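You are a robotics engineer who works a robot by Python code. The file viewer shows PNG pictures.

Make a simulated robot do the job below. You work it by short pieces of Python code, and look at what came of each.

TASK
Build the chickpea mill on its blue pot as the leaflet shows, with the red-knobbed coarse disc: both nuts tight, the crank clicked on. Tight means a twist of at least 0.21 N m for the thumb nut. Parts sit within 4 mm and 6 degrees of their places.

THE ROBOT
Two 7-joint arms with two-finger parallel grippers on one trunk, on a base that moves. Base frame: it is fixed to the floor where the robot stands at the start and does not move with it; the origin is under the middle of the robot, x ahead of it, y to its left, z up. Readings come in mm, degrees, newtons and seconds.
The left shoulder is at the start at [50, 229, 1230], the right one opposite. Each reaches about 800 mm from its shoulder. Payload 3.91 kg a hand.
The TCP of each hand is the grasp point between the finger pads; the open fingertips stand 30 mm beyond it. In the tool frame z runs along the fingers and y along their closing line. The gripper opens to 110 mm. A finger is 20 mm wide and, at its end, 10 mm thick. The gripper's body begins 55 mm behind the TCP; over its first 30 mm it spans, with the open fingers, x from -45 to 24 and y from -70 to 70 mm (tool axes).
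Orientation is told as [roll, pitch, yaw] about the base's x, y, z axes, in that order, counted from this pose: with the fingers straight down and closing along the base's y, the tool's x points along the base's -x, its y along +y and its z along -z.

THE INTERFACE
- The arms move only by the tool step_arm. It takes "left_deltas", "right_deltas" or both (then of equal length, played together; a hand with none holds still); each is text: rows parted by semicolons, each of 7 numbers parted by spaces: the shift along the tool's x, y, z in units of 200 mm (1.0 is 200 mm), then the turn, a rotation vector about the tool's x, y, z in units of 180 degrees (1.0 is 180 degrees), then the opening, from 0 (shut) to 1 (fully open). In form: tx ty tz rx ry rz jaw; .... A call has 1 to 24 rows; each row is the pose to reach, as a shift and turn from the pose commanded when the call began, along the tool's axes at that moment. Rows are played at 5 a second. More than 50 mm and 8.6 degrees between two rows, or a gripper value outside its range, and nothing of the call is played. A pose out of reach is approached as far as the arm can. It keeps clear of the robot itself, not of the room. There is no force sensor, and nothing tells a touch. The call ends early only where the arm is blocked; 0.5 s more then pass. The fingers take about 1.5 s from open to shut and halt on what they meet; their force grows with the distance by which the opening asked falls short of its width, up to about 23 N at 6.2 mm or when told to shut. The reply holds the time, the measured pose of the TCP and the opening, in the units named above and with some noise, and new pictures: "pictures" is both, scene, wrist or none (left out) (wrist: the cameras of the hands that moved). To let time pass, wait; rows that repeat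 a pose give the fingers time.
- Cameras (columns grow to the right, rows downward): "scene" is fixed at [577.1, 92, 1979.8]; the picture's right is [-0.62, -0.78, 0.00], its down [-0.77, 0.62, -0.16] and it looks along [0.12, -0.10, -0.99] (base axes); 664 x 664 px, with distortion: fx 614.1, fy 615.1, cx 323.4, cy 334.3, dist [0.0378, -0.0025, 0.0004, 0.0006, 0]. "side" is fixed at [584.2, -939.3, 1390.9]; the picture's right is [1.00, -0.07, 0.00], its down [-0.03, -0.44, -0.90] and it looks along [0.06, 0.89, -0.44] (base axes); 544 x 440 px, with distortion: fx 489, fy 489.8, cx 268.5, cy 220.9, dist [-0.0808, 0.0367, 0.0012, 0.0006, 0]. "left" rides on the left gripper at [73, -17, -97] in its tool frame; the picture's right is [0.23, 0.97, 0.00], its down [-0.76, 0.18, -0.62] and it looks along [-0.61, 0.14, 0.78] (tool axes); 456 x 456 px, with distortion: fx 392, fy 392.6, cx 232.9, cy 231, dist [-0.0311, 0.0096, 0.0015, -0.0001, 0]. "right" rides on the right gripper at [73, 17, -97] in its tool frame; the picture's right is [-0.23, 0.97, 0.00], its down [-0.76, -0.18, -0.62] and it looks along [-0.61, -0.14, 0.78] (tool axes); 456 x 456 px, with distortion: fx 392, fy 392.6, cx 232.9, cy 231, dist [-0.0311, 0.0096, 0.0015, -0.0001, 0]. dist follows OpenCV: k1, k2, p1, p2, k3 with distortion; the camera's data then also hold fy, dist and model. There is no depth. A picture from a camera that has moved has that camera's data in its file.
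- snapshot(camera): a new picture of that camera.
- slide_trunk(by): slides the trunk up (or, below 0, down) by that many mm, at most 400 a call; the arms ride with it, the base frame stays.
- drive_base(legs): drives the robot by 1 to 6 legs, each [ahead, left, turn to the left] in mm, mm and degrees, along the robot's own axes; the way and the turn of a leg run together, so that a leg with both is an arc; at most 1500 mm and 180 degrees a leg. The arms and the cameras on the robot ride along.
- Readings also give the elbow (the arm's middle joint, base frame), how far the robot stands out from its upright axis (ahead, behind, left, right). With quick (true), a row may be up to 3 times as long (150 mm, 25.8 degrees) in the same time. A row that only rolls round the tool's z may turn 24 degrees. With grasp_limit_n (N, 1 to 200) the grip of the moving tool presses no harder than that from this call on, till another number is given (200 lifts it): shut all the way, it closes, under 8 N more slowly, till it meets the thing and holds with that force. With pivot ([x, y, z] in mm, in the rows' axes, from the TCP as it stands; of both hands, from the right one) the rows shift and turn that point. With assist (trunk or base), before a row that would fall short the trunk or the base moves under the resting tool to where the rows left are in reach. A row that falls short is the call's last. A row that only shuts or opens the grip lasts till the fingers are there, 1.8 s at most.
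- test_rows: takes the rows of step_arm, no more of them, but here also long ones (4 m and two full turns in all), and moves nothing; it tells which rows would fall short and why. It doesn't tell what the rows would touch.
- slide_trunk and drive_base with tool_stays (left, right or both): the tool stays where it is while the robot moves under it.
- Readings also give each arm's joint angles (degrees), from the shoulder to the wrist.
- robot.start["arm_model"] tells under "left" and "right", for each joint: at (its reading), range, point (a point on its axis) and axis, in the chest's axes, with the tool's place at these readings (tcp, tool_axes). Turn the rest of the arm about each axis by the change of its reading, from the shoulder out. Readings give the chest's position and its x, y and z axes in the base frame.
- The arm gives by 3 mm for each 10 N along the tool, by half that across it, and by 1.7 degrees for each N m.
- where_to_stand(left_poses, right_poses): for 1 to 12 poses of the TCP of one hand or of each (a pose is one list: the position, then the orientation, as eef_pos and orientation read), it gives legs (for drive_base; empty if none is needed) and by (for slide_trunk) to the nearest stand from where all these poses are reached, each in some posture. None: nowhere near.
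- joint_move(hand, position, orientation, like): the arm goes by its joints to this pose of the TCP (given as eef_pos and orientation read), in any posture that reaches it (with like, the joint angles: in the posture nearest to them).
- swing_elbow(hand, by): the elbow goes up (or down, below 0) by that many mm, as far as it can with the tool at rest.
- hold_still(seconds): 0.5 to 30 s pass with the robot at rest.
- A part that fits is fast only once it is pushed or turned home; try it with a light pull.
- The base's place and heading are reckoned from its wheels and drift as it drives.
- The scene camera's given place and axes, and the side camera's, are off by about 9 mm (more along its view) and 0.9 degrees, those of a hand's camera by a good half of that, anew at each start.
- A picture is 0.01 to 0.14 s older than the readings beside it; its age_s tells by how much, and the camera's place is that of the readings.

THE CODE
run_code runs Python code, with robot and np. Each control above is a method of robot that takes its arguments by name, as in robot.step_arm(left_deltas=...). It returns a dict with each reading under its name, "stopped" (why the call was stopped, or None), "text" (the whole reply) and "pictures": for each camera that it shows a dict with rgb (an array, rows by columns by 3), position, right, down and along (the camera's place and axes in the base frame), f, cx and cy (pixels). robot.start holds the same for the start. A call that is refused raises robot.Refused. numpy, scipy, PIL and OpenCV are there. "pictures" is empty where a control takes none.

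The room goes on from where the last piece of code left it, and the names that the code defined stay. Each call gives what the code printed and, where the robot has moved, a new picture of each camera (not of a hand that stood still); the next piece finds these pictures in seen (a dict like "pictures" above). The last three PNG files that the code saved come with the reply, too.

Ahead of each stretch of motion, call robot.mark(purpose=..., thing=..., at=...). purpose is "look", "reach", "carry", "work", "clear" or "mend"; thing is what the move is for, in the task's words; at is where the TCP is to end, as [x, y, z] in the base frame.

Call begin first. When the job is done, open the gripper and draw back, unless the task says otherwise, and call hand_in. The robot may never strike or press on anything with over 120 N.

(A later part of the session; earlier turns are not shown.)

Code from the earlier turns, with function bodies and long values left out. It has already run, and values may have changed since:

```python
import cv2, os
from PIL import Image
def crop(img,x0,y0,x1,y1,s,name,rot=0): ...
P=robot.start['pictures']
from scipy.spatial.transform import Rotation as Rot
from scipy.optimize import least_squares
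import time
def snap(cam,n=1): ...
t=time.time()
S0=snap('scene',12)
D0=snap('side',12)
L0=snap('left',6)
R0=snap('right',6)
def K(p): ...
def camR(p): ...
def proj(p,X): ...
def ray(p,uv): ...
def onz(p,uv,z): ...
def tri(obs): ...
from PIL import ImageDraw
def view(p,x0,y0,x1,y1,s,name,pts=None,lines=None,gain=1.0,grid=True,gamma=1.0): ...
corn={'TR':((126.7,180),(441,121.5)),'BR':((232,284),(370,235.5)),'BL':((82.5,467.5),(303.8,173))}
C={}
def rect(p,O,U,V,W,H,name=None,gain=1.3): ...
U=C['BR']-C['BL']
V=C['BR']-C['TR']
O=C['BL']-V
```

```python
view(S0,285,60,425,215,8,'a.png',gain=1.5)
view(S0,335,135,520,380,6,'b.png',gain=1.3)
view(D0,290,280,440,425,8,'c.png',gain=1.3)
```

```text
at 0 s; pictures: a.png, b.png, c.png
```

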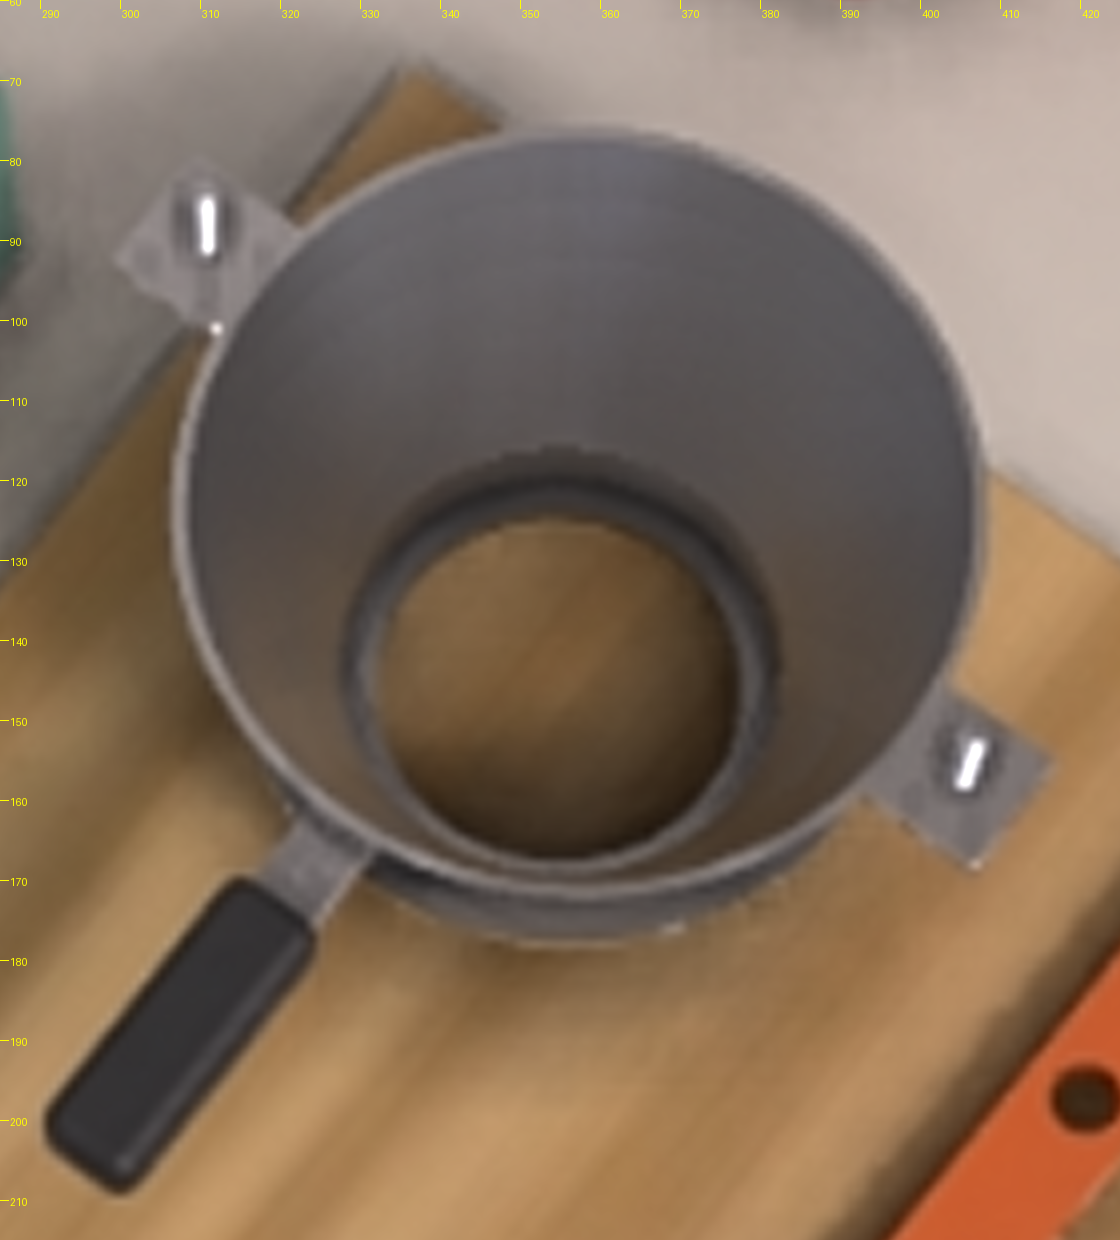

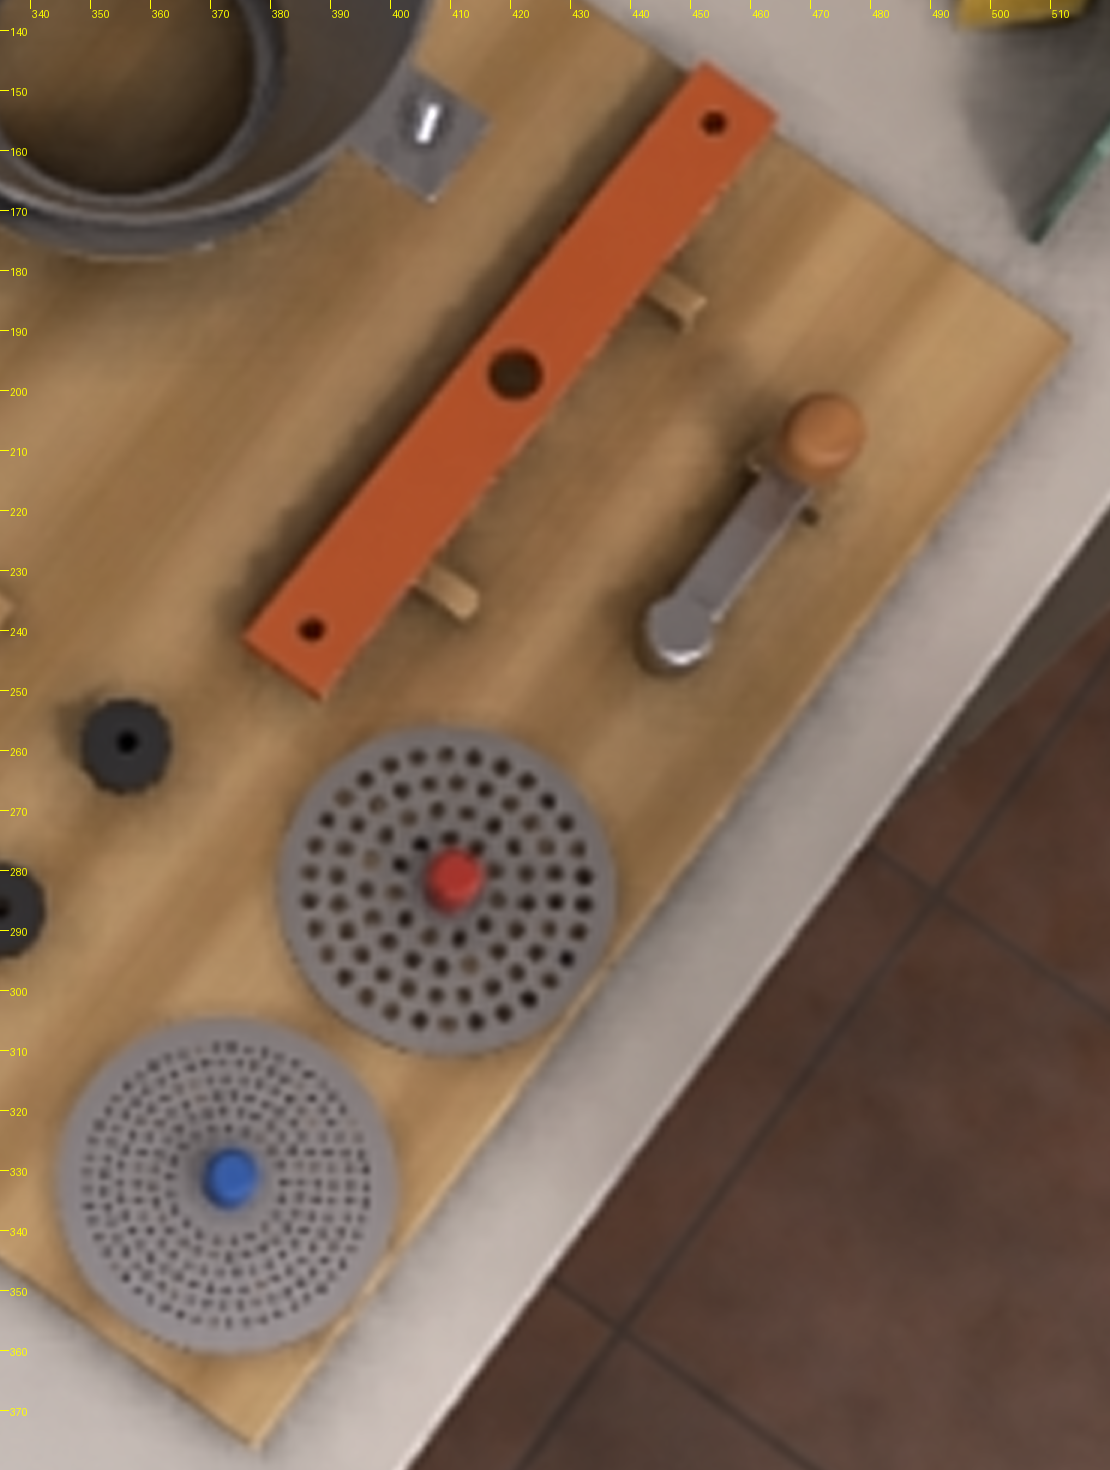

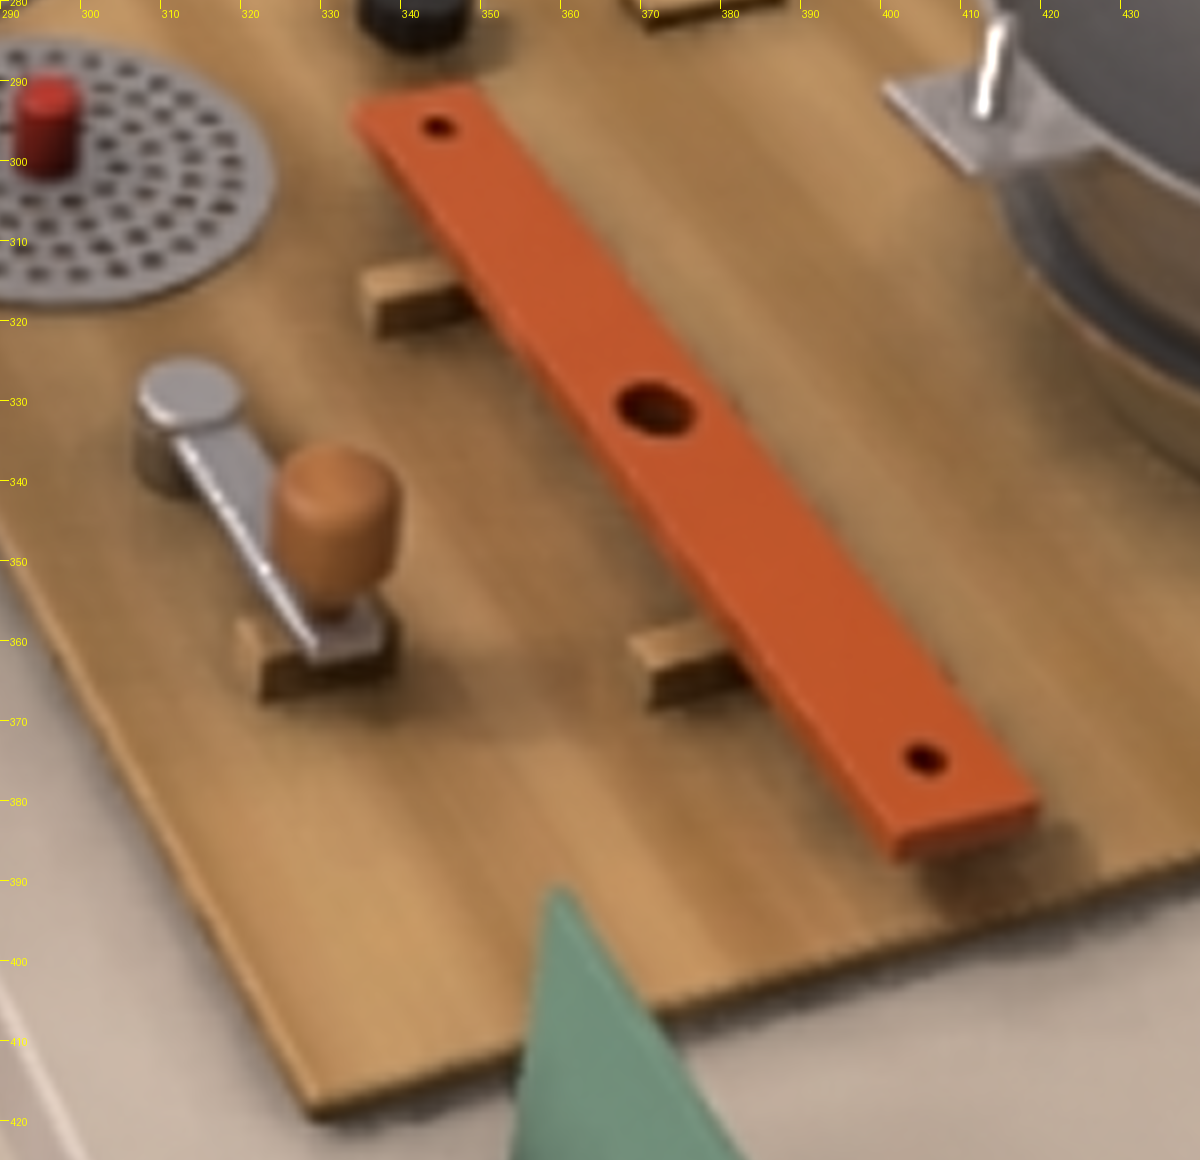

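```python
view(S0,215,375,335,495,8,'a.png',gain=1.5)
view(D0,180,165,310,245,9,'b.png',gain=1.5)
view(L0,0,160,330,360,4,'c.png',gain=1.3)
```

```text
at 0 s; pictures: a.png, b.png, c.png
```

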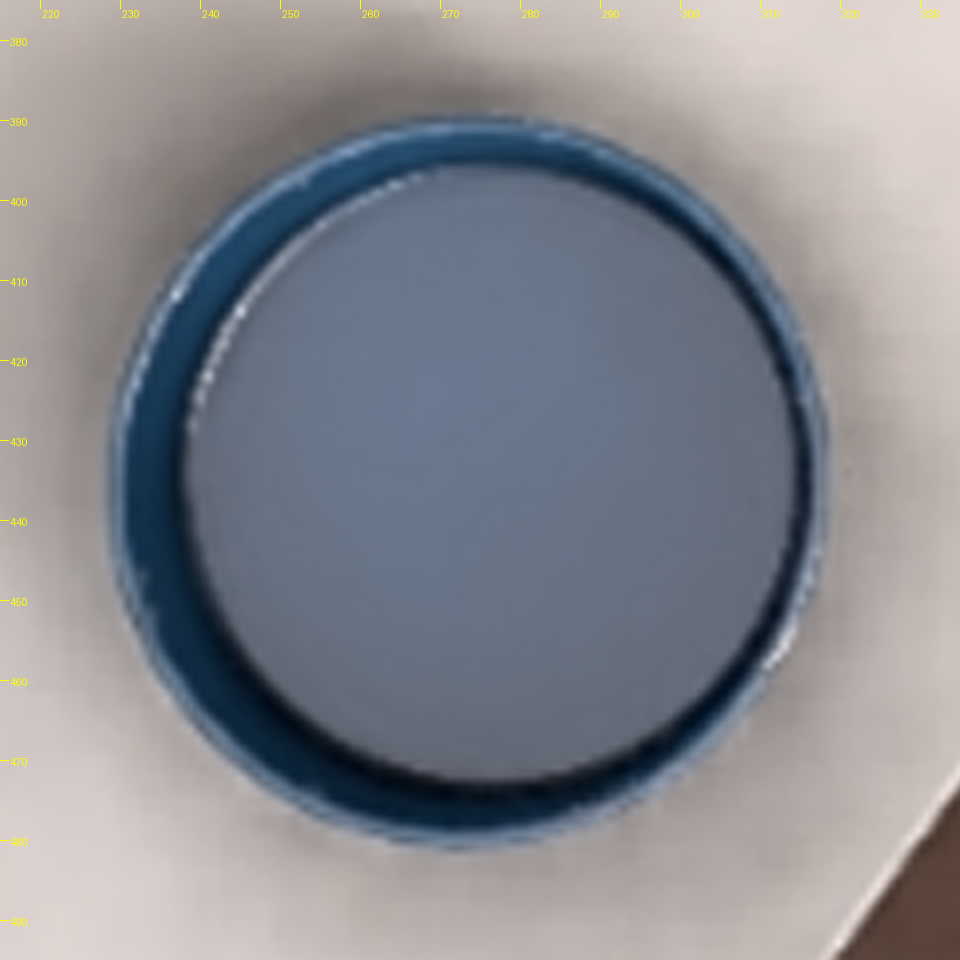

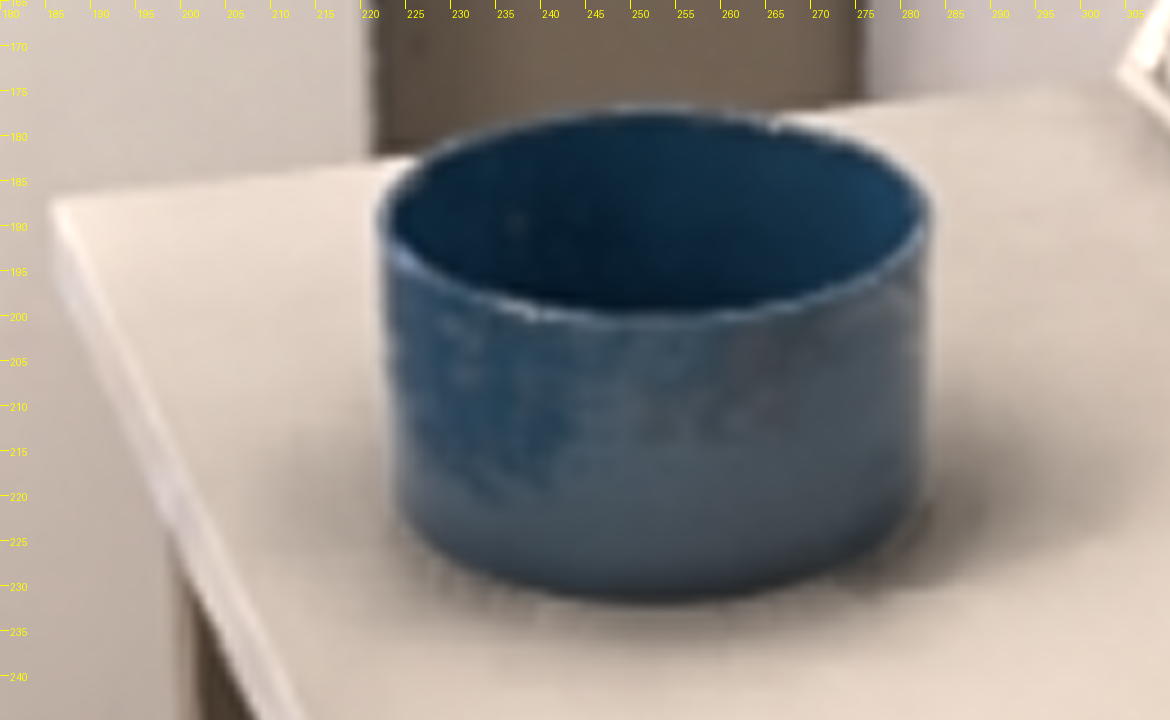

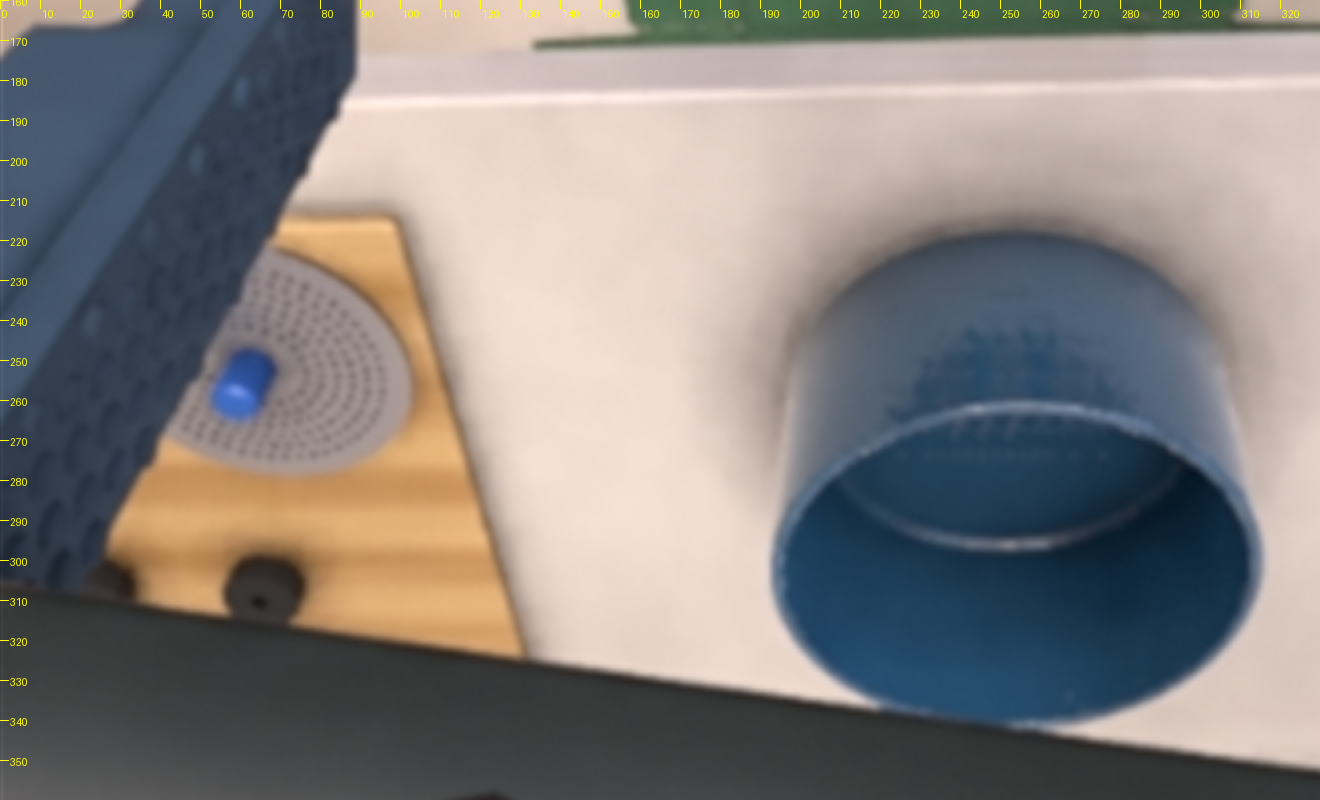

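```python
PT={
'nutA':((335.0,286.3),(327.9,260.9)),
'nutB':((356.1,258.5),(341.8,277.6)),
'green':((307.3,256.1),(363.9,258.9)),
'washer':((274.7,259.3),(373.6,250.4)),
'spring':((287.2,280.7),(350.5,243.5)),
'red':((411.0,281.3),(296.0,291.9)),
'blue':((373.7,330.9),(275.0,260.8)),
'barL':((387.0,239.7),(344.8,295.8)),
'barC':((420.9,197.2),(372.0,331.1)),
'barR':((454.0,155.4),(405.6,374.8)),
'crankhub':((448.2,239.4),(313.7,328.8)),
'crankknob':((472.5,206.3),(332.3,340.5)),
'studN_top':((407.0,153.0),(415.5,282.3)),
'studF_top':((310.6,85.2),(519.0,261.3)),
'lugN1':((406.9,168.3),(400.6,290.7)),
'lugN2':((416.6,155.5),(411.5,301.4)),
'lugF2':((309.6,79.5),(529.3,275.5)),
'shaft_top':((235.4,216.0),(409.0,201.5)),
'board_NL':((377.8,375.6),(242.0,260.8)),
'board_NR':((513.3,191.5),(329.5,418.0)),
'table_NL':((242.5,603),(186,187.2)),
'blade_tip':((234,256.6),(388,227.8)),
}
X0={}
for k,(a,b) in PT.items():
    X0[k],e=tri([(S0,a),(D0,b)]); print(k,X0[k],e)
for k,uv in {'blue':(59.3,259.6),'nutA':(64.7,310.3),'board_NL':(99.2,214.3)}.items():
    print(k,proj(L0,X0[k]),uv)
view(R0,230,210,456,330,6,'a.png',gain=1.3,pts=proj(R0,[X0['blue'],X0['red'],X0['board_NL']]))
view(S0,380,470,664,664,4,'b.png',gain=1.6)
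view(D0,0,0,200,240,5,'c.png',gain=1.6)
```

```text
nutA [768.7 -90.9 877.2] [array([1.2, 2. ]), array([ 2. , -0.3])]
nutB [ 785.  -154.4  877.1] [array([1.3, 2.2]), array([ 2.4, -0.4])]
green [845.3 -86.5 876.3] [array([1.2, 2.2]), array([ 2.2, -0.4])]
washer [880.4 -36.4 866.8] [array([1.3, 2.4]), array([ 2.3, -0.5])]
spring [830.1 -28.  881. ] [array([1.4, 2.4]), array([ 2.3, -0.4])]
red [ 688.8 -204.9  882.9] [array([1.1, 1.6]), array([ 2. , -0.2])]
blue [659.8 -93.3 883.1] [array([1.3, 1.8]), array([ 1.9, -0.2])]
barL [ 776.5 -220.8  881.3] [array([1.3, 2.1]), array([ 2.5, -0.4])]
barC [ 800.4 -322.4  881.5] [array([1.2, 2.2]), array([ 2.9, -0.5])]
barR [ 824.5 -423.7  881.4] [array([1.2, 2.4]), array([ 3.5, -0.6])]
crankhub [ 706.3 -309.7  881.5] [array([1.3, 2. ]), array([ 2.7, -0.3])]
crankknob [ 723.1 -373.9  909.8] [array([1.2, 2. ]), array([ 2.8, -0.4])]
studN_top [ 859.8 -320.8  971.9] [array([0.8, 1.8]), array([ 2.1, -0.5])]
studF_top [1062.8 -268.   970. ] [array([0.8, 2.8]), array([ 2.9, -0.9])]
lugN1 [ 842.8 -311.   950.6] [array([1.1, 2.3]), array([ 2.8, -0.6])]
lugN2 [ 850.8 -339.8  950. ] [array([1. , 2.2]), array([ 2.7, -0.6])]
lugF2 [1081.4 -280.3  948.9] [array([1. , 3.5]), array([ 3.7, -1.1])]
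shaft_top [952.5 -18.  973. ] [array([1.4, 3. ]), array([ 2.5, -0.7])]
board_NL [593.3 -50.8 860.3] [array([1.3, 1.6]), array([ 1.7, -0.1])]
board_NR [ 703.8 -474.9  860.4] [array([1.2, 1.9]), array([ 3.2, -0.3])]
table_NL [438.7 378.7 856. ] [array([0.7, 0.9]), array([0.7, 0. ])]
blade_tip [925.5  21.4 890.6] [array([1. , 1.9]), array([ 1.6, -0.4])]
blue [[ 58.1 258.4]] (59.3, 259.6)
nutA [[ 64.4 308.7]] (64.7, 310.3)
board_NL [[ 96.7 213.8]] (99.2, 214.3)
at 0 s; pictures: a.png, b.png, c.png
```

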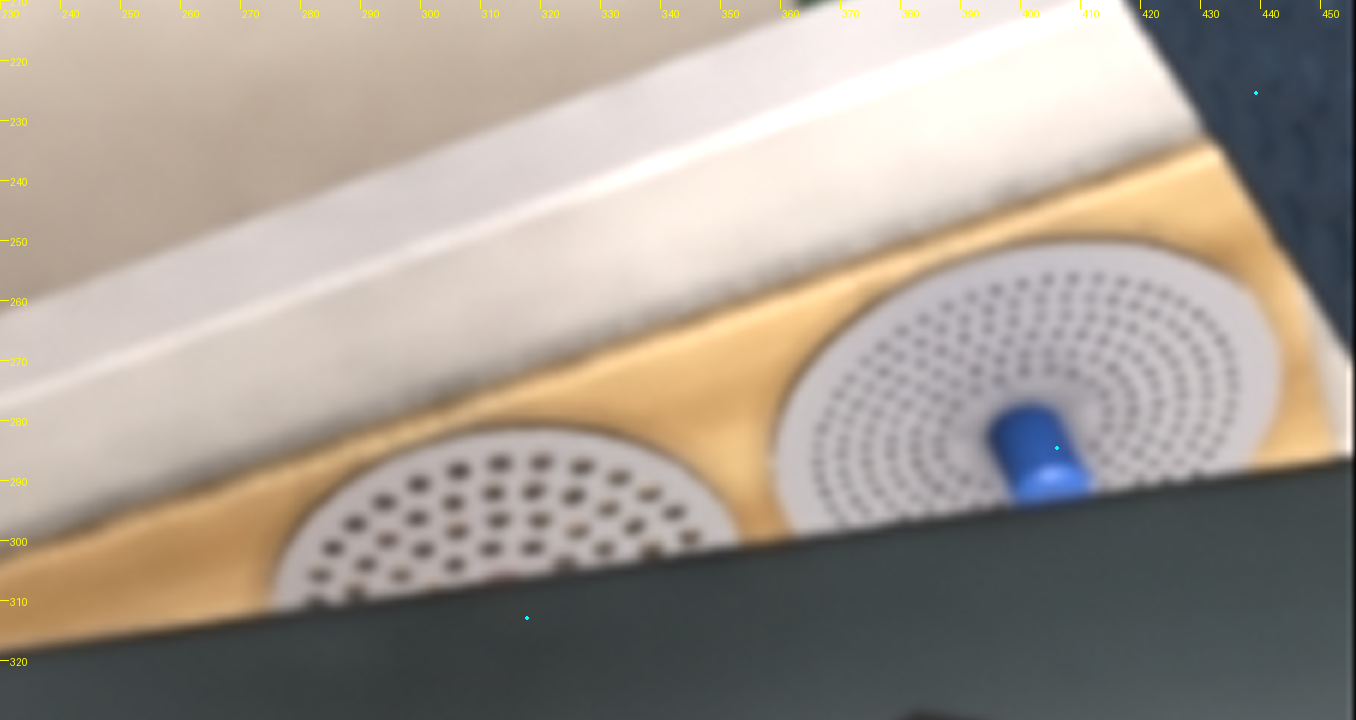

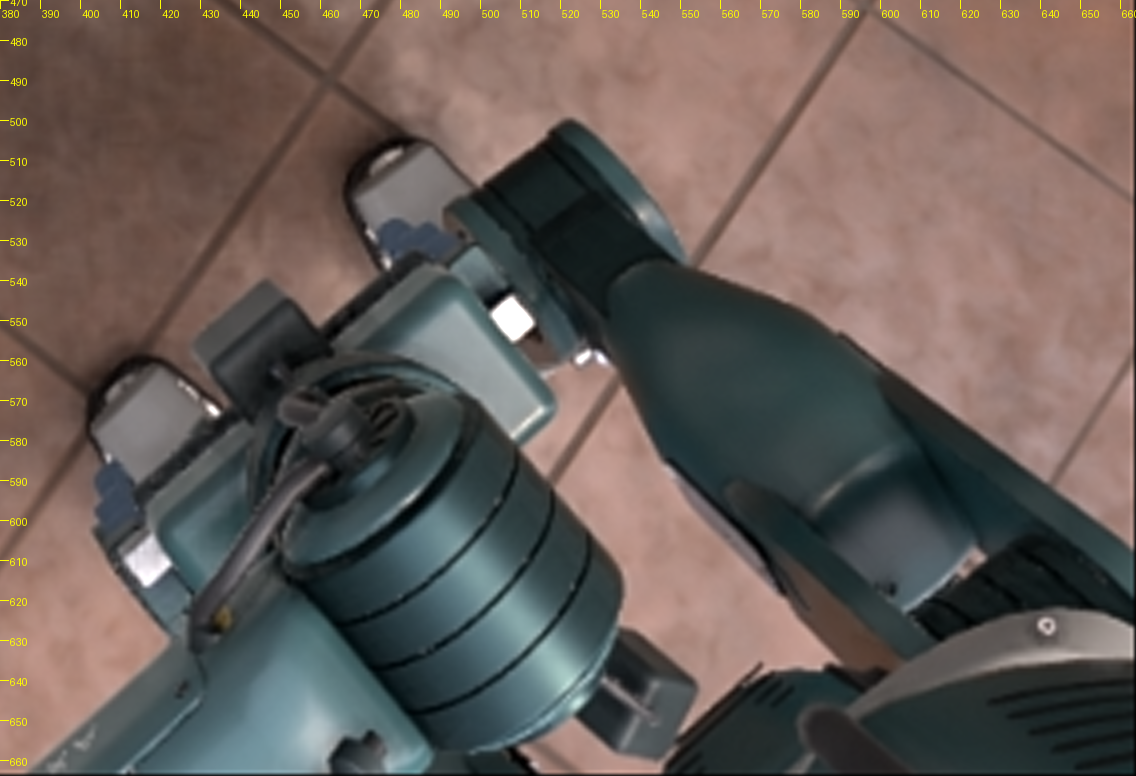

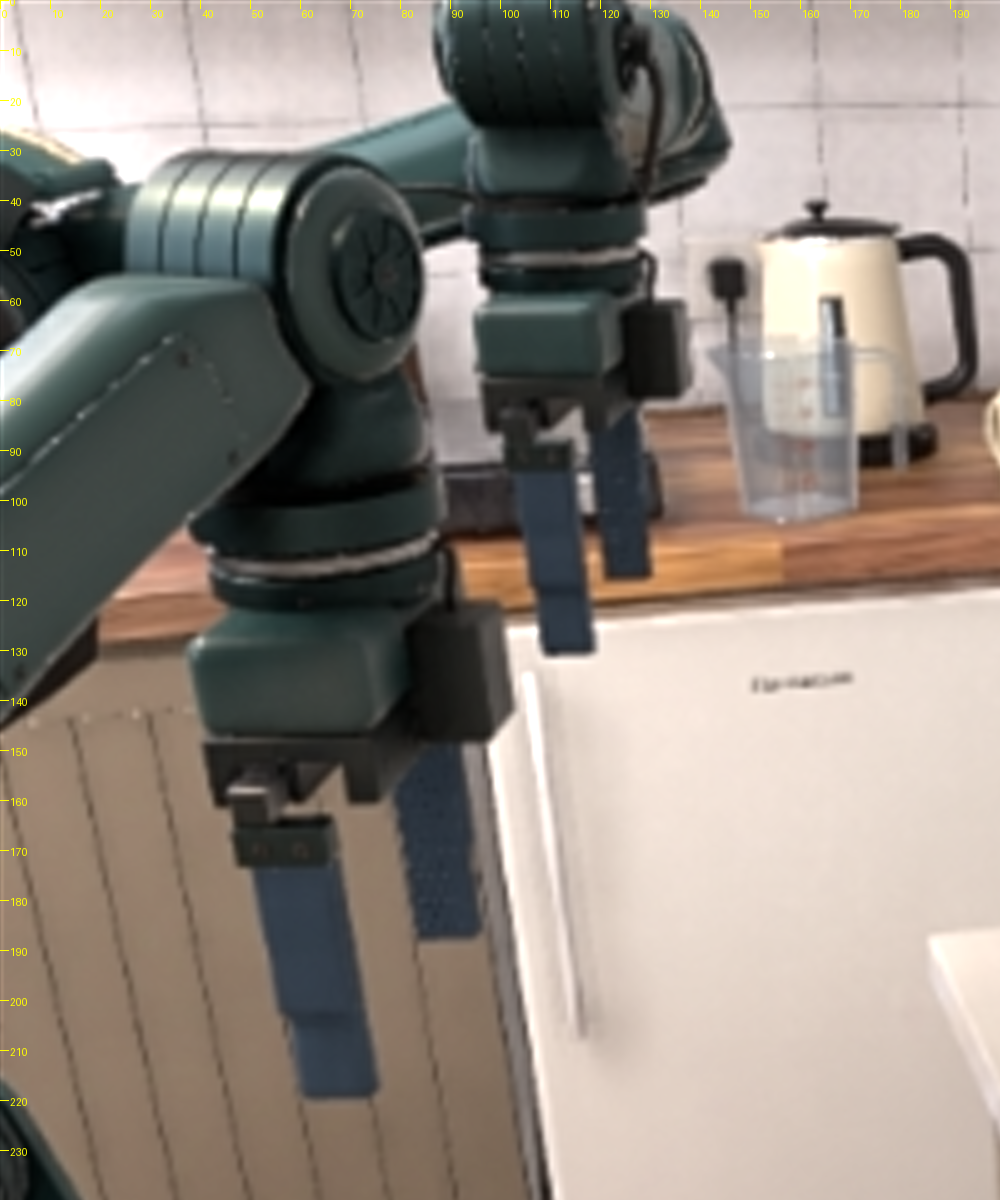

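```python
th=np.radians(14.6); eu=np.array([np.cos(th),np.sin(th),0]); ev=np.array([-np.sin(th),np.cos(th),0])
def uvz(X): X=np.array(X); return np.array([X@eu,X@ev,X[...,2]]).T
for k in X0: print(k,uvz(X0[k]))
for z in (50,100,200,300):
    print(z,onz(S0,[(472,508),(484,505),(405,565),(417,559),(520,500),(491,521)],z).round(0).tolist())
view(D0,0,180,330,440,4,'a.png',gain=2.0,gamma=0.8)
view(L0,0,0,456,200,3,'b.png',gain=1.3)
view(S0,480,330,664,560,5,'c.png',gain=1.8)
```

```text
nutA [ 721.  -281.8  877.2]
nutB [ 720.8 -347.3  877.1]
green [ 796.2 -296.8  876.3]
washer [ 842.8 -257.2  866.8]
spring [ 796.3 -236.3  881. ]
red [ 614.9 -371.9  882.9]
blue [ 615.  -256.6  883.1]
barL [ 695.8 -409.4  881.3]
barC [ 693.3 -513.7  881.5]
barR [ 691.1 -617.8  881.4]
crankhub [ 605.4 -477.8  881.5]
crankknob [ 605.5 -544.1  909.8]
studN_top [ 751.1 -527.2  971.9]
studF_top [ 960.9 -527.2  970. ]
lugN1 [ 737.2 -513.4  950.6]
lugN2 [ 737.7 -543.3  950. ]
lugF2 [ 975.8 -543.9  948.9]
shaft_top [ 917.2 -257.5  973. ]
board_NL [ 561.4 -198.8  860.3]
board_NR [ 561.4 -637.   860.4]
table_NL [520.  255.9 856. ]
blade_tip [ 901.  -212.6  890.6]
50 [[125.0, -122.0, 50.0], [109.0, -157.0, 50.0], [125.0, 141.0, 50.0], [116.0, 102.0, 50.0], [53.0, -251.0, 50.0], [61.0, -142.0, 50.0]]
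100 [[136.0, -117.0, 100.0], [121.0, -150.0, 100.0], [137.0, 140.0, 100.0], [128.0, 102.0, 100.0], [66.0, -243.0, 100.0], [74.0, -136.0, 100.0]]
200 [[160.0, -106.0, 200.0], [145.0, -137.0, 200.0], [160.0, 137.0, 200.0], [152.0, 102.0, 200.0], [93.0, -225.0, 200.0], [101.0, -124.0, 200.0]]
300 [[183.0, -95.0, 300.0], [169.0, -124.0, 300.0], [184.0, 135.0, 300.0], [176.0, 101.0, 300.0], [121.0, -207.0, 300.0], [128.0, -112.0, 300.0]]
at 0 s; pictures: a.png, b.png, c.png
```

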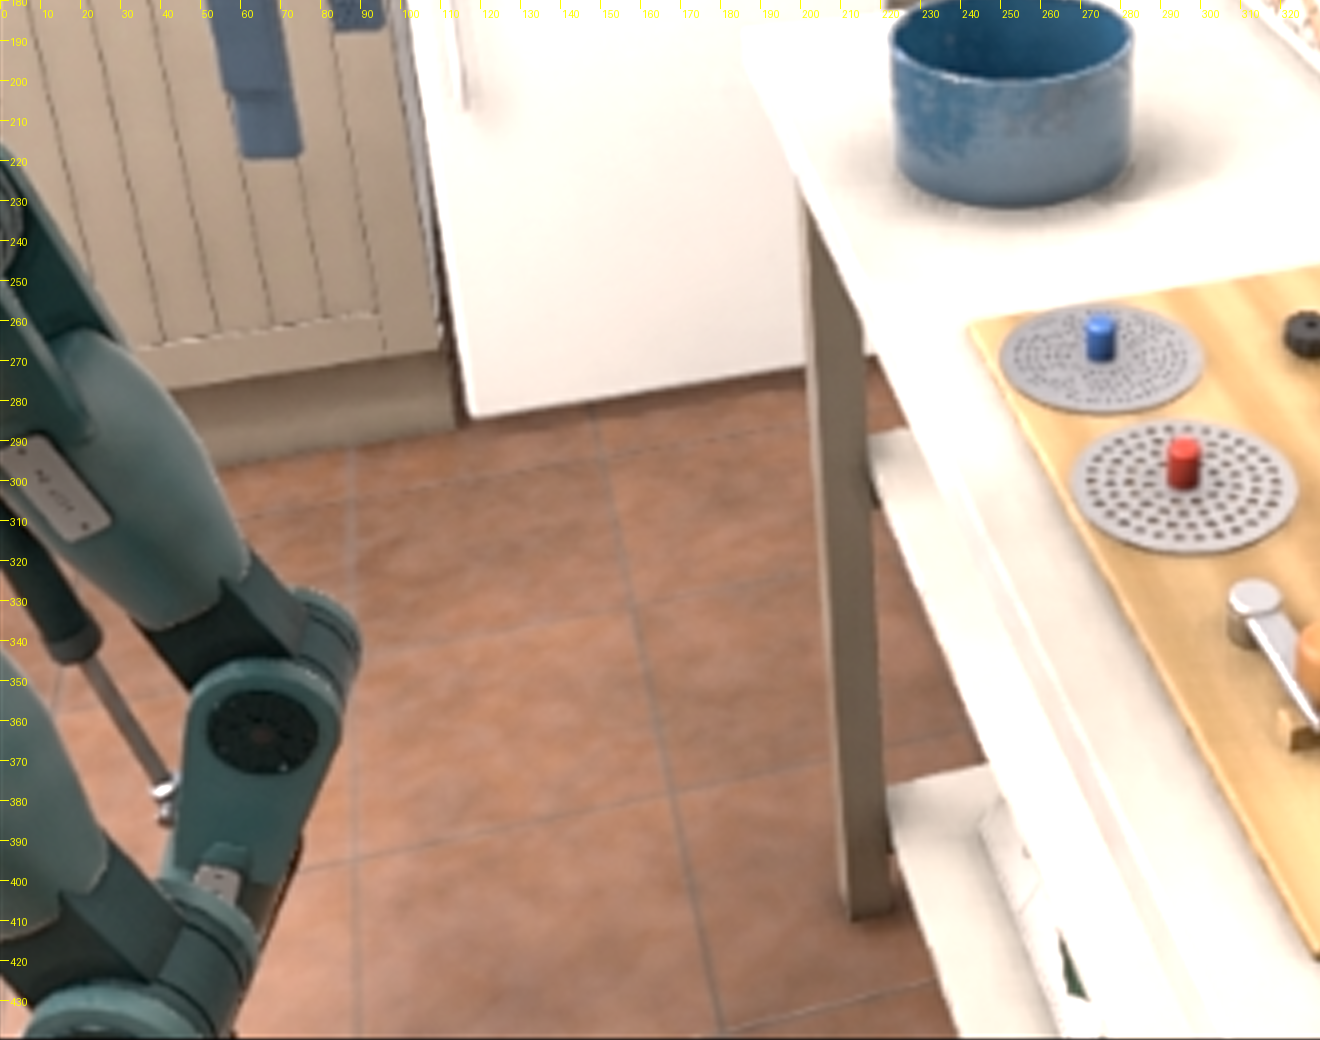

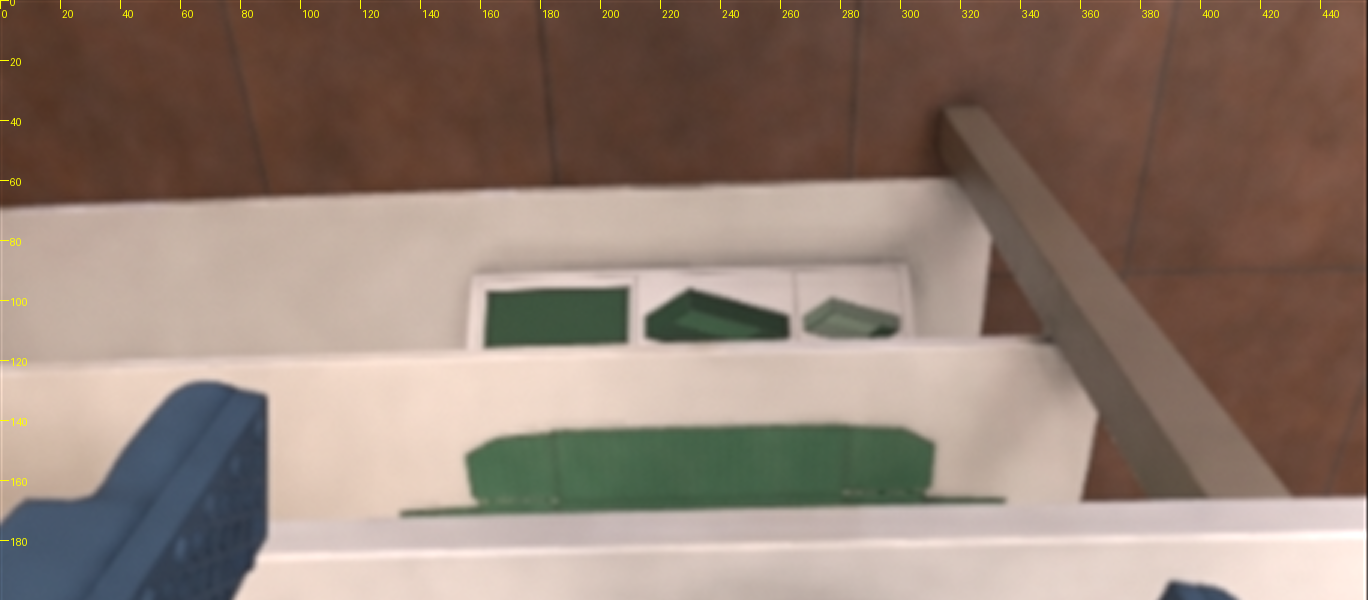

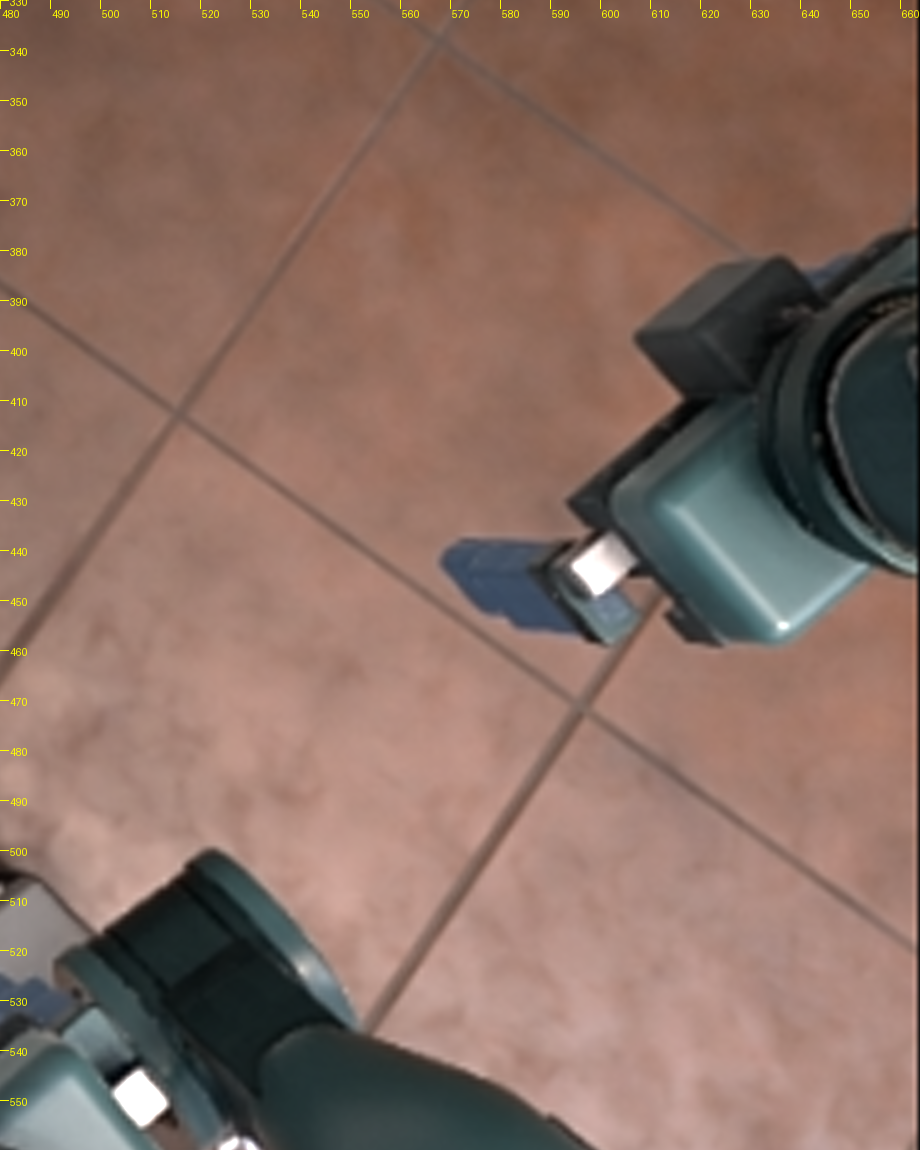

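```python
def ony(p,uv,y):
    d=ray(p,uv); t=(y-p['position'][1])/d[:,1]
    return (p['position']+d*t[:,None]).squeeze()
for y in (80,120,160,200): print(y,ony(D0,[(65,363),(85,363),(90,340)],y).round(0).tolist())
for y in (-80,-120,-160,-200): print(y,ony(D0,[(64,417),(42,440)],y).round(0).tolist())
for z in (450,500,550): print(z,onz(S0,[(520,500),(491,521)],z).round(0).tolist())
print('shelf',uvz(tri([(D0,(217.5,289)),(L0,(347,112.5))])[0]),uvz(tri([(D0,(222,377)),(L0,(318,60))])[0]), 'leg',uvz(onz(D0,[(212,410)],0)))
def W(u,v,z): return u*eu+v*ev+np.array([0,0,z])
R00=np.diag([-1.,1,-1])
def ori2R(o): return Rot.from_euler('xyz',o,degrees=True).as_matrix()@R00
def R2ori(R): return Rot.from_matrix(R@R00.T).as_euler('xyz',degrees=True)
print(ori2R([-0.1,-0.1,0]).round(4).tolist())
poses=[list(W(917,-257,985))+[0,0,14.6],list(W(843,-257,891))+[0,0,14.6],list(W(628,28,1100))+[0,0,14.6],list(W(693,-514,900))+[0,0,104.6],list(W(628,132,1030))+[0,0,14.6]]
r=robot.where_to_stand(right_poses=poses); print(r)
r=robot.where_to_stand(right_poses=poses[:2]); print(r)
```

```text
80 [[109.0, 80.0, 483.0], [162.0, 80.0, 481.0], [188.0, 80.0, 558.0]]
120 [[90.0, 120.0, 447.0], [145.0, 120.0, 445.0], [173.0, 120.0, 525.0]]
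160 [[71.0, 160.0, 412.0], [129.0, 160.0, 409.0], [157.0, 160.0, 493.0]]
200 [[53.0, 200.0, 376.0], [112.0, 200.0, 374.0], [142.0, 200.0, 460.0]]
-80 [[147.0, -80.0, 456.0], [77.0, -80.0, 378.0]]
-120 [[168.0, -120.0, 499.0], [101.0, -120.0, 425.0]]
-160 [[188.0, -160.0, 543.0], [124.0, -160.0, 473.0]]
-200 [[208.0, -200.0, 586.0], [148.0, -200.0, 520.0]]
450 [[161.0, -180.0, 450.0], [168.0, -94.0, 450.0]]
500 [[175.0, -171.0, 500.0], [181.0, -88.0, 500.0]]
550 [[189.0, -162.0, 550.0], [195.0, -82.0, 550.0]]
shelf [576.3 194.4 529. ] [576.2 202.1 158.1] leg [538.5 214.6   0. ]
[[-1.0, 0.0, 0.0017], [0.0, 1.0, -0.0017], [-0.0017, -0.0017, -1.0]]
{'stopped': None, 'text': 'legs: [[300.0, -75.0, 0.0], [0.0, 0.0, 60.0]]\nby: 0.0', 'legs': [[300.0, -75.0, 0.0], [0.0, 0.0, 60.0]], 'by': 0.0, 'pictures': {}}
{'stopped': None, 'text': 'legs: [[300.0, -75.0, 0.0], [0.0, 0.0, 60.0]]\nby: 0.0', 'legs': [[300.0, -75.0, 0.0], [0.0, 0.0, 60.0]], 'by': 0.0, 'pictures': {}}
at 0 s; pictures: scene, side
```

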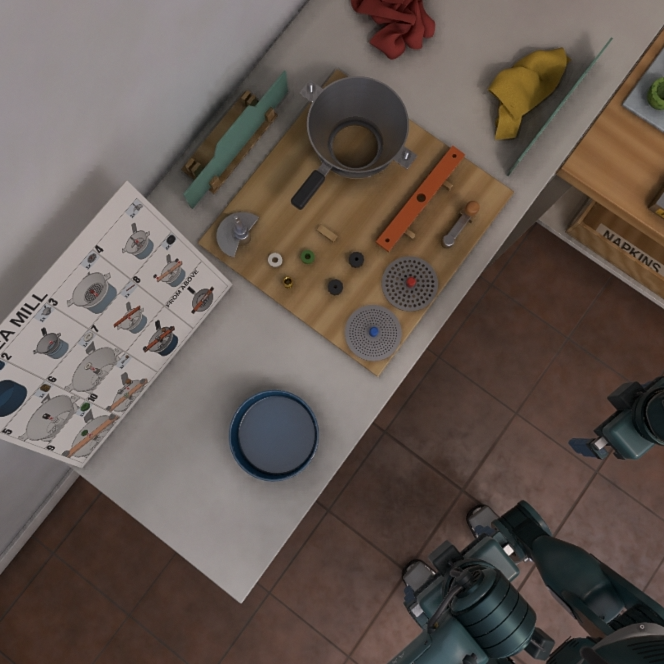

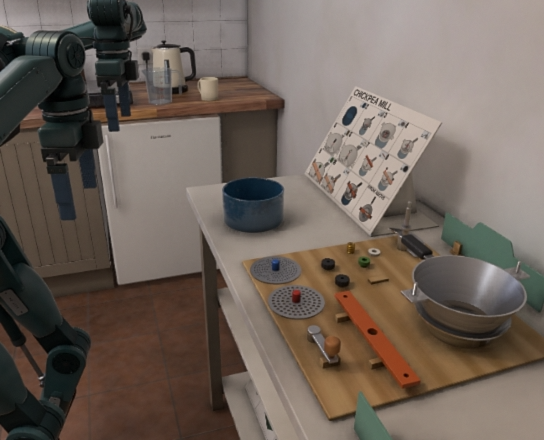

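```python
def adj(p,x):
    q=dict(p); R=Rot.from_rotvec(np.radians(x[3:6])).as_matrix()
    q['position']=p['position']+x[:3]
    M=camR(p); u,_,vt=np.linalg.svd(M); M=u@vt
    q['right'],q['down'],q['along']=M@R.T
    return q
names=list(PT)
extra={'blue':[('L',(59.3,259.6)),('R',(405.0,290.5))],'nutA':[('L',(64.7,310.3))],'board_NL':[('L',(99.2,214.3))]}
st=robot.start
def tool2w(pos,ori,x): return np.array(pos)+np.array(x,float)@ori2R(ori).T
# finger tip corners seen by the side camera
fing=[(tool2w(st['right_eef_pos'],st['right_orientation'],(0,-65,30)),(68.0,219.4)),
      (tool2w(st['right_eef_pos'],st['right_orientation'],(0,55,30)),(89.6,187.7)),
      (tool2w(st['left_eef_pos'],st['left_orientation'],(0,-65,30)),(113.5,131.0)),
      (tool2w(st['left_eef_pos'],st['left_orientation'],(0,55,30)),(125.6,115.5))]
for X,uv in fing: print(proj(D0,X),uv)
def res(x):
    S=adj(S0,x[:6]);D=adj(D0,x[6:12]);L=adj(L0,x[12:18]);R=adj(R0,x[18:24]); Xs=x[24:].reshape(-1,3); r=[]
    for i,k in enumerate(names):
        w=1/0.3 if k in('nutA','nutB','green','washer','barL','barC','barR','red','blue','crankhub') else 1/0.7
        r+=list((proj(S,Xs[i])[0]-PT[k][0])*w)+list((proj(D,Xs[i])[0]-PT[k][1])*w)
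        for c,uv in extra.get(k,[]): r+=list((proj({'L':L,'R':R}[c],Xs[i])[0]-uv)/0.7)
    for X,uv in fing: r+=list((proj(D,X)[0]-uv)/0.7)
    z=lambda k:Xs[names.index(k),2]
    r+=[(z('nutA')-z('nutB'))/.2,(z('red')-z('blue'))/.2,(z('barL')-z('barR'))/.2,(z('board_NL')-z('board_NR'))/.4,(z('studN_top')-z('studF_top'))/.5,(z('lugN2')-z('lugF2'))/.5]
    r+=list(x[0:3]/6)+list(x[3:6]/.55)+list(x[6:9]/6)+list(x[9:12]/.55)+list(x[12:15]/3)+list(x[15:18]/.3)+list(x[18:21]/3)+list(x[21:24]/.3)
    return np.array(r)
x=np.r_[np.zeros(24),np.array([X0[k] for k in names]).ravel()]
s=least_squares(res,x,loss='soft_l1'); print(s.cost,s.x[:24].reshape(4,6).round(2).tolist())
S1=adj(S0,s.x[:6]);D1=adj(D0,s.x[6:12]);L1=adj(L0,s.x[12:18])
X1={k:s.x[24:].reshape(-1,3)[i] for i,k in enumerate(names)}
for k in names: print(k,X1[k],uvz(X1[k]))
from scipy.ndimage import map_coordinates, gaussian_filter1d
def circ(c,r,a0=0,a1=360,n=72,R=None):
    a=np.radians(np.linspace(a0,a1,n)); P=np.c_[r*np.cos(a),r*np.sin(a),0*a]
    if R is not None: P=P@R.T
    return np.array(c)+P
def fitcirc(obs,x0,fix={}):
    # obs: list of (cam, pixel points); x=(cx,cy,cz,r)
    def f(x):
        x=x.copy()
        for i,v in fix.items(): x[i]=v
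        r=[]
        for p,uv in obs:
            c=proj(p,circ(x[:3],x[3],n=721)); uv=np.array(uv,float)
            d=np.linalg.norm(uv[:,None]-c[None,:-1],axis=2); j=d.argmin(1)
            t=c[j+1]-c[j]; t/=np.linalg.norm(t,axis=1,keepdims=True); e=uv-c[j]
            r+=list(e[:,0]*t[:,1]-e[:,1]*t[:,0])
        return np.array(r)
    s=least_squares(f,np.array(x0,float),loss='soft_l1',f_scale=.5,diff_step=1e-4); x=s.x.copy()
    for i,v in fix.items(): x[i]=v
    return x,np.sqrt(np.mean(s.fun**2))
pot,e=fitcirc([(S1,[(273,389.2),(228.6,435),(318.4,435),(273,481.2),(305.3,402.5),(241.5,467.3)]),(D1,[(221.8,189.3),(283.5,188.5),(252,176.3),(252,201.0)]),(L1,[(192.8,302),(315.5,301),(254,260.3)])],[590,185,935,76]); print('pot rim outer',pot,uvz(pot[:3]),e)
print('pot bottom',fitcirc([(D1,[(253,232),(232,228),(274,228.3)]),(L1,[(253,217.3),(220,225),(286,226)])],[*pot[:2],856,76],{0:pot[0],1:pot[1]}))
rim,e=fitcirc([(S1,[(357,75.6),(306.2,123),(408.3,125),(357,172.2),(393,89.5),(318,157)]),(D1,[(411.5,274),(526.5,295),(450,254.3),(488,316.6),(450,310.2),(490,262.5)])],[960,-294,950,88]); print('rim outer',rim,uvz(rim[:3]),e)
print('flange',fitcirc([(S1,[(356,178.5),(335,173.5),(382,171),(321,161)]),(D1,[(478,340.2),(450,335.5),(425,322.5),(500,335),(511,321),(414.3,304)])],[*rim[:2],895,84],{0:rim[0],1:rim[1]}))
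print('bottom',fitcirc([(D1,[(467,347.3),(450,344),(435,337),(485,345)])],[*rim[:2],861,60],{0:rim[0],1:rim[1],2:X1['board_NR'][2]}))
print('hole',fitcirc([(S1,[(354.5,124.8),(332,146),(377.3,146),(354.5,167.2)])],[*rim[:2],862,45],{0:rim[0],1:rim[1]}))
print('cone foot',fitcirc([(S1,[(355,115.8),(327.3,143),(382.5,143)]),(D1,[(455,299.5),(475,305),(486,313)])],[*rim[:2],872,52],{0:rim[0],1:rim[1]}))
print('disc',fitcirc([(S1,[(409,255.3),(381,283),(437.7,283),(409,310.8)]),(D1,[(267.6,301),(324.8,301.5),(296,284.5),(296,317.5)])],[688,-205,863,52]))
```

```text
[[ 67.5 218.3]] (68.0, 219.4)
[[ 89.3 186.4]] (89.6, 187.7)
[[113.6 130.2]] (113.5, 131.0)
[[125.6 115.2]] (125.6, 115.5)
7.4636884915084085 [[0.32, 1.01, -1.4, -0.1, 0.23, -0.2], [-3.22, -1.46, 5.09, -0.05, -0.5, -0.08], [0.42, -2.07, 0.21, -0.12, 0.0, -0.03], [-1.88, 1.64, -1.5, 0.05, 0.23, 0.15]]
nutA [767.2 -92.  881.8] [ 719.2 -282.4  881.8]
nutB [ 783.3 -155.3  881.8] [ 718.9 -347.7  881.8]
green [843.4 -87.9 881.6] [ 794.  -297.7  881.6]
washer [878.5 -38.3 872.4] [ 840.5 -258.5  872.4]
spring [828.5 -29.6 886.3] [ 794.3 -237.5  886.3]
red [ 687.2 -205.2  886.8] [ 613.2 -371.8  886.8]
blue [658.6 -93.8 886.8] [ 613.7 -256.8  886.8]
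barL [ 774.7 -221.4  885.6] [ 693.9 -409.6  885.6]
barC [ 798.4 -322.9  885.7] [ 691.2 -513.7  885.7]
barR [ 822.3 -424.1  885.6] [ 688.8 -617.7  885.6]
crankhub [ 704.5 -309.9  885.1] [ 603.6 -477.4  885.1]
crankknob [ 721.2 -373.9  913.3] [ 603.6 -543.6  913.3]
studN_top [ 857.4 -321.3  976.5] [ 748.8 -527.   976.5]
studF_top [1059.2 -269.7  976.5] [ 957.1 -528.   976.5]
lugN1 [ 840.5 -311.4  955.2] [ 734.9 -513.2  955.2]
lugN2 [ 848.5 -340.4  954.9] [ 735.3 -543.2  954.9]
lugF2 [1077.9 -282.   955. ] [ 972.  -544.6  955. ]
shaft_top [950.1 -20.1 979.1] [ 914.3 -259.   979.1]
board_NL [592.1 -50.6 863.2] [ 560.2 -198.2  863.2]
board_NR [ 702.  -474.9  863.2] [ 559.6 -636.5  863.2]
table_NL [438.3 377.4 858.6] [519.3 254.7 858.6]
blade_tip [923.   19.  896.7] [ 898.  -214.3  896.7]
pot rim outer [624.2 156.3 943.1  74.5] [643.5  -6.1 943.1] 0.30857344576139906
pot bottom (array([624.2, 156.3, 860.7,  72.4]), np.float64(0.33514078036331224))
rim outer [ 959.9 -295.9  955.1   91.2] [ 854.3 -528.3  955.1] 0.4615848231103265
flange (array([ 959.9, -295.9,  900.3,   79. ]), np.float64(0.4751957426030533))
bottom (array([ 959.9, -295.9,  863.2,   53.8]), np.float64(0.8014004771347276))
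hole (array([ 959.9, -295.9,  869.7,   43.1]), np.float64(0.16262913367946008))
cone foot (array([ 959.9, -295.9,  885.2,   52.3]), np.float64(0.153973232113763))
disc (array([ 688.3, -205.7,  868.8,   52.5]), np.float64(0.14752727245362296))
at 0 s; pictures: none, as the robot has not moved
```

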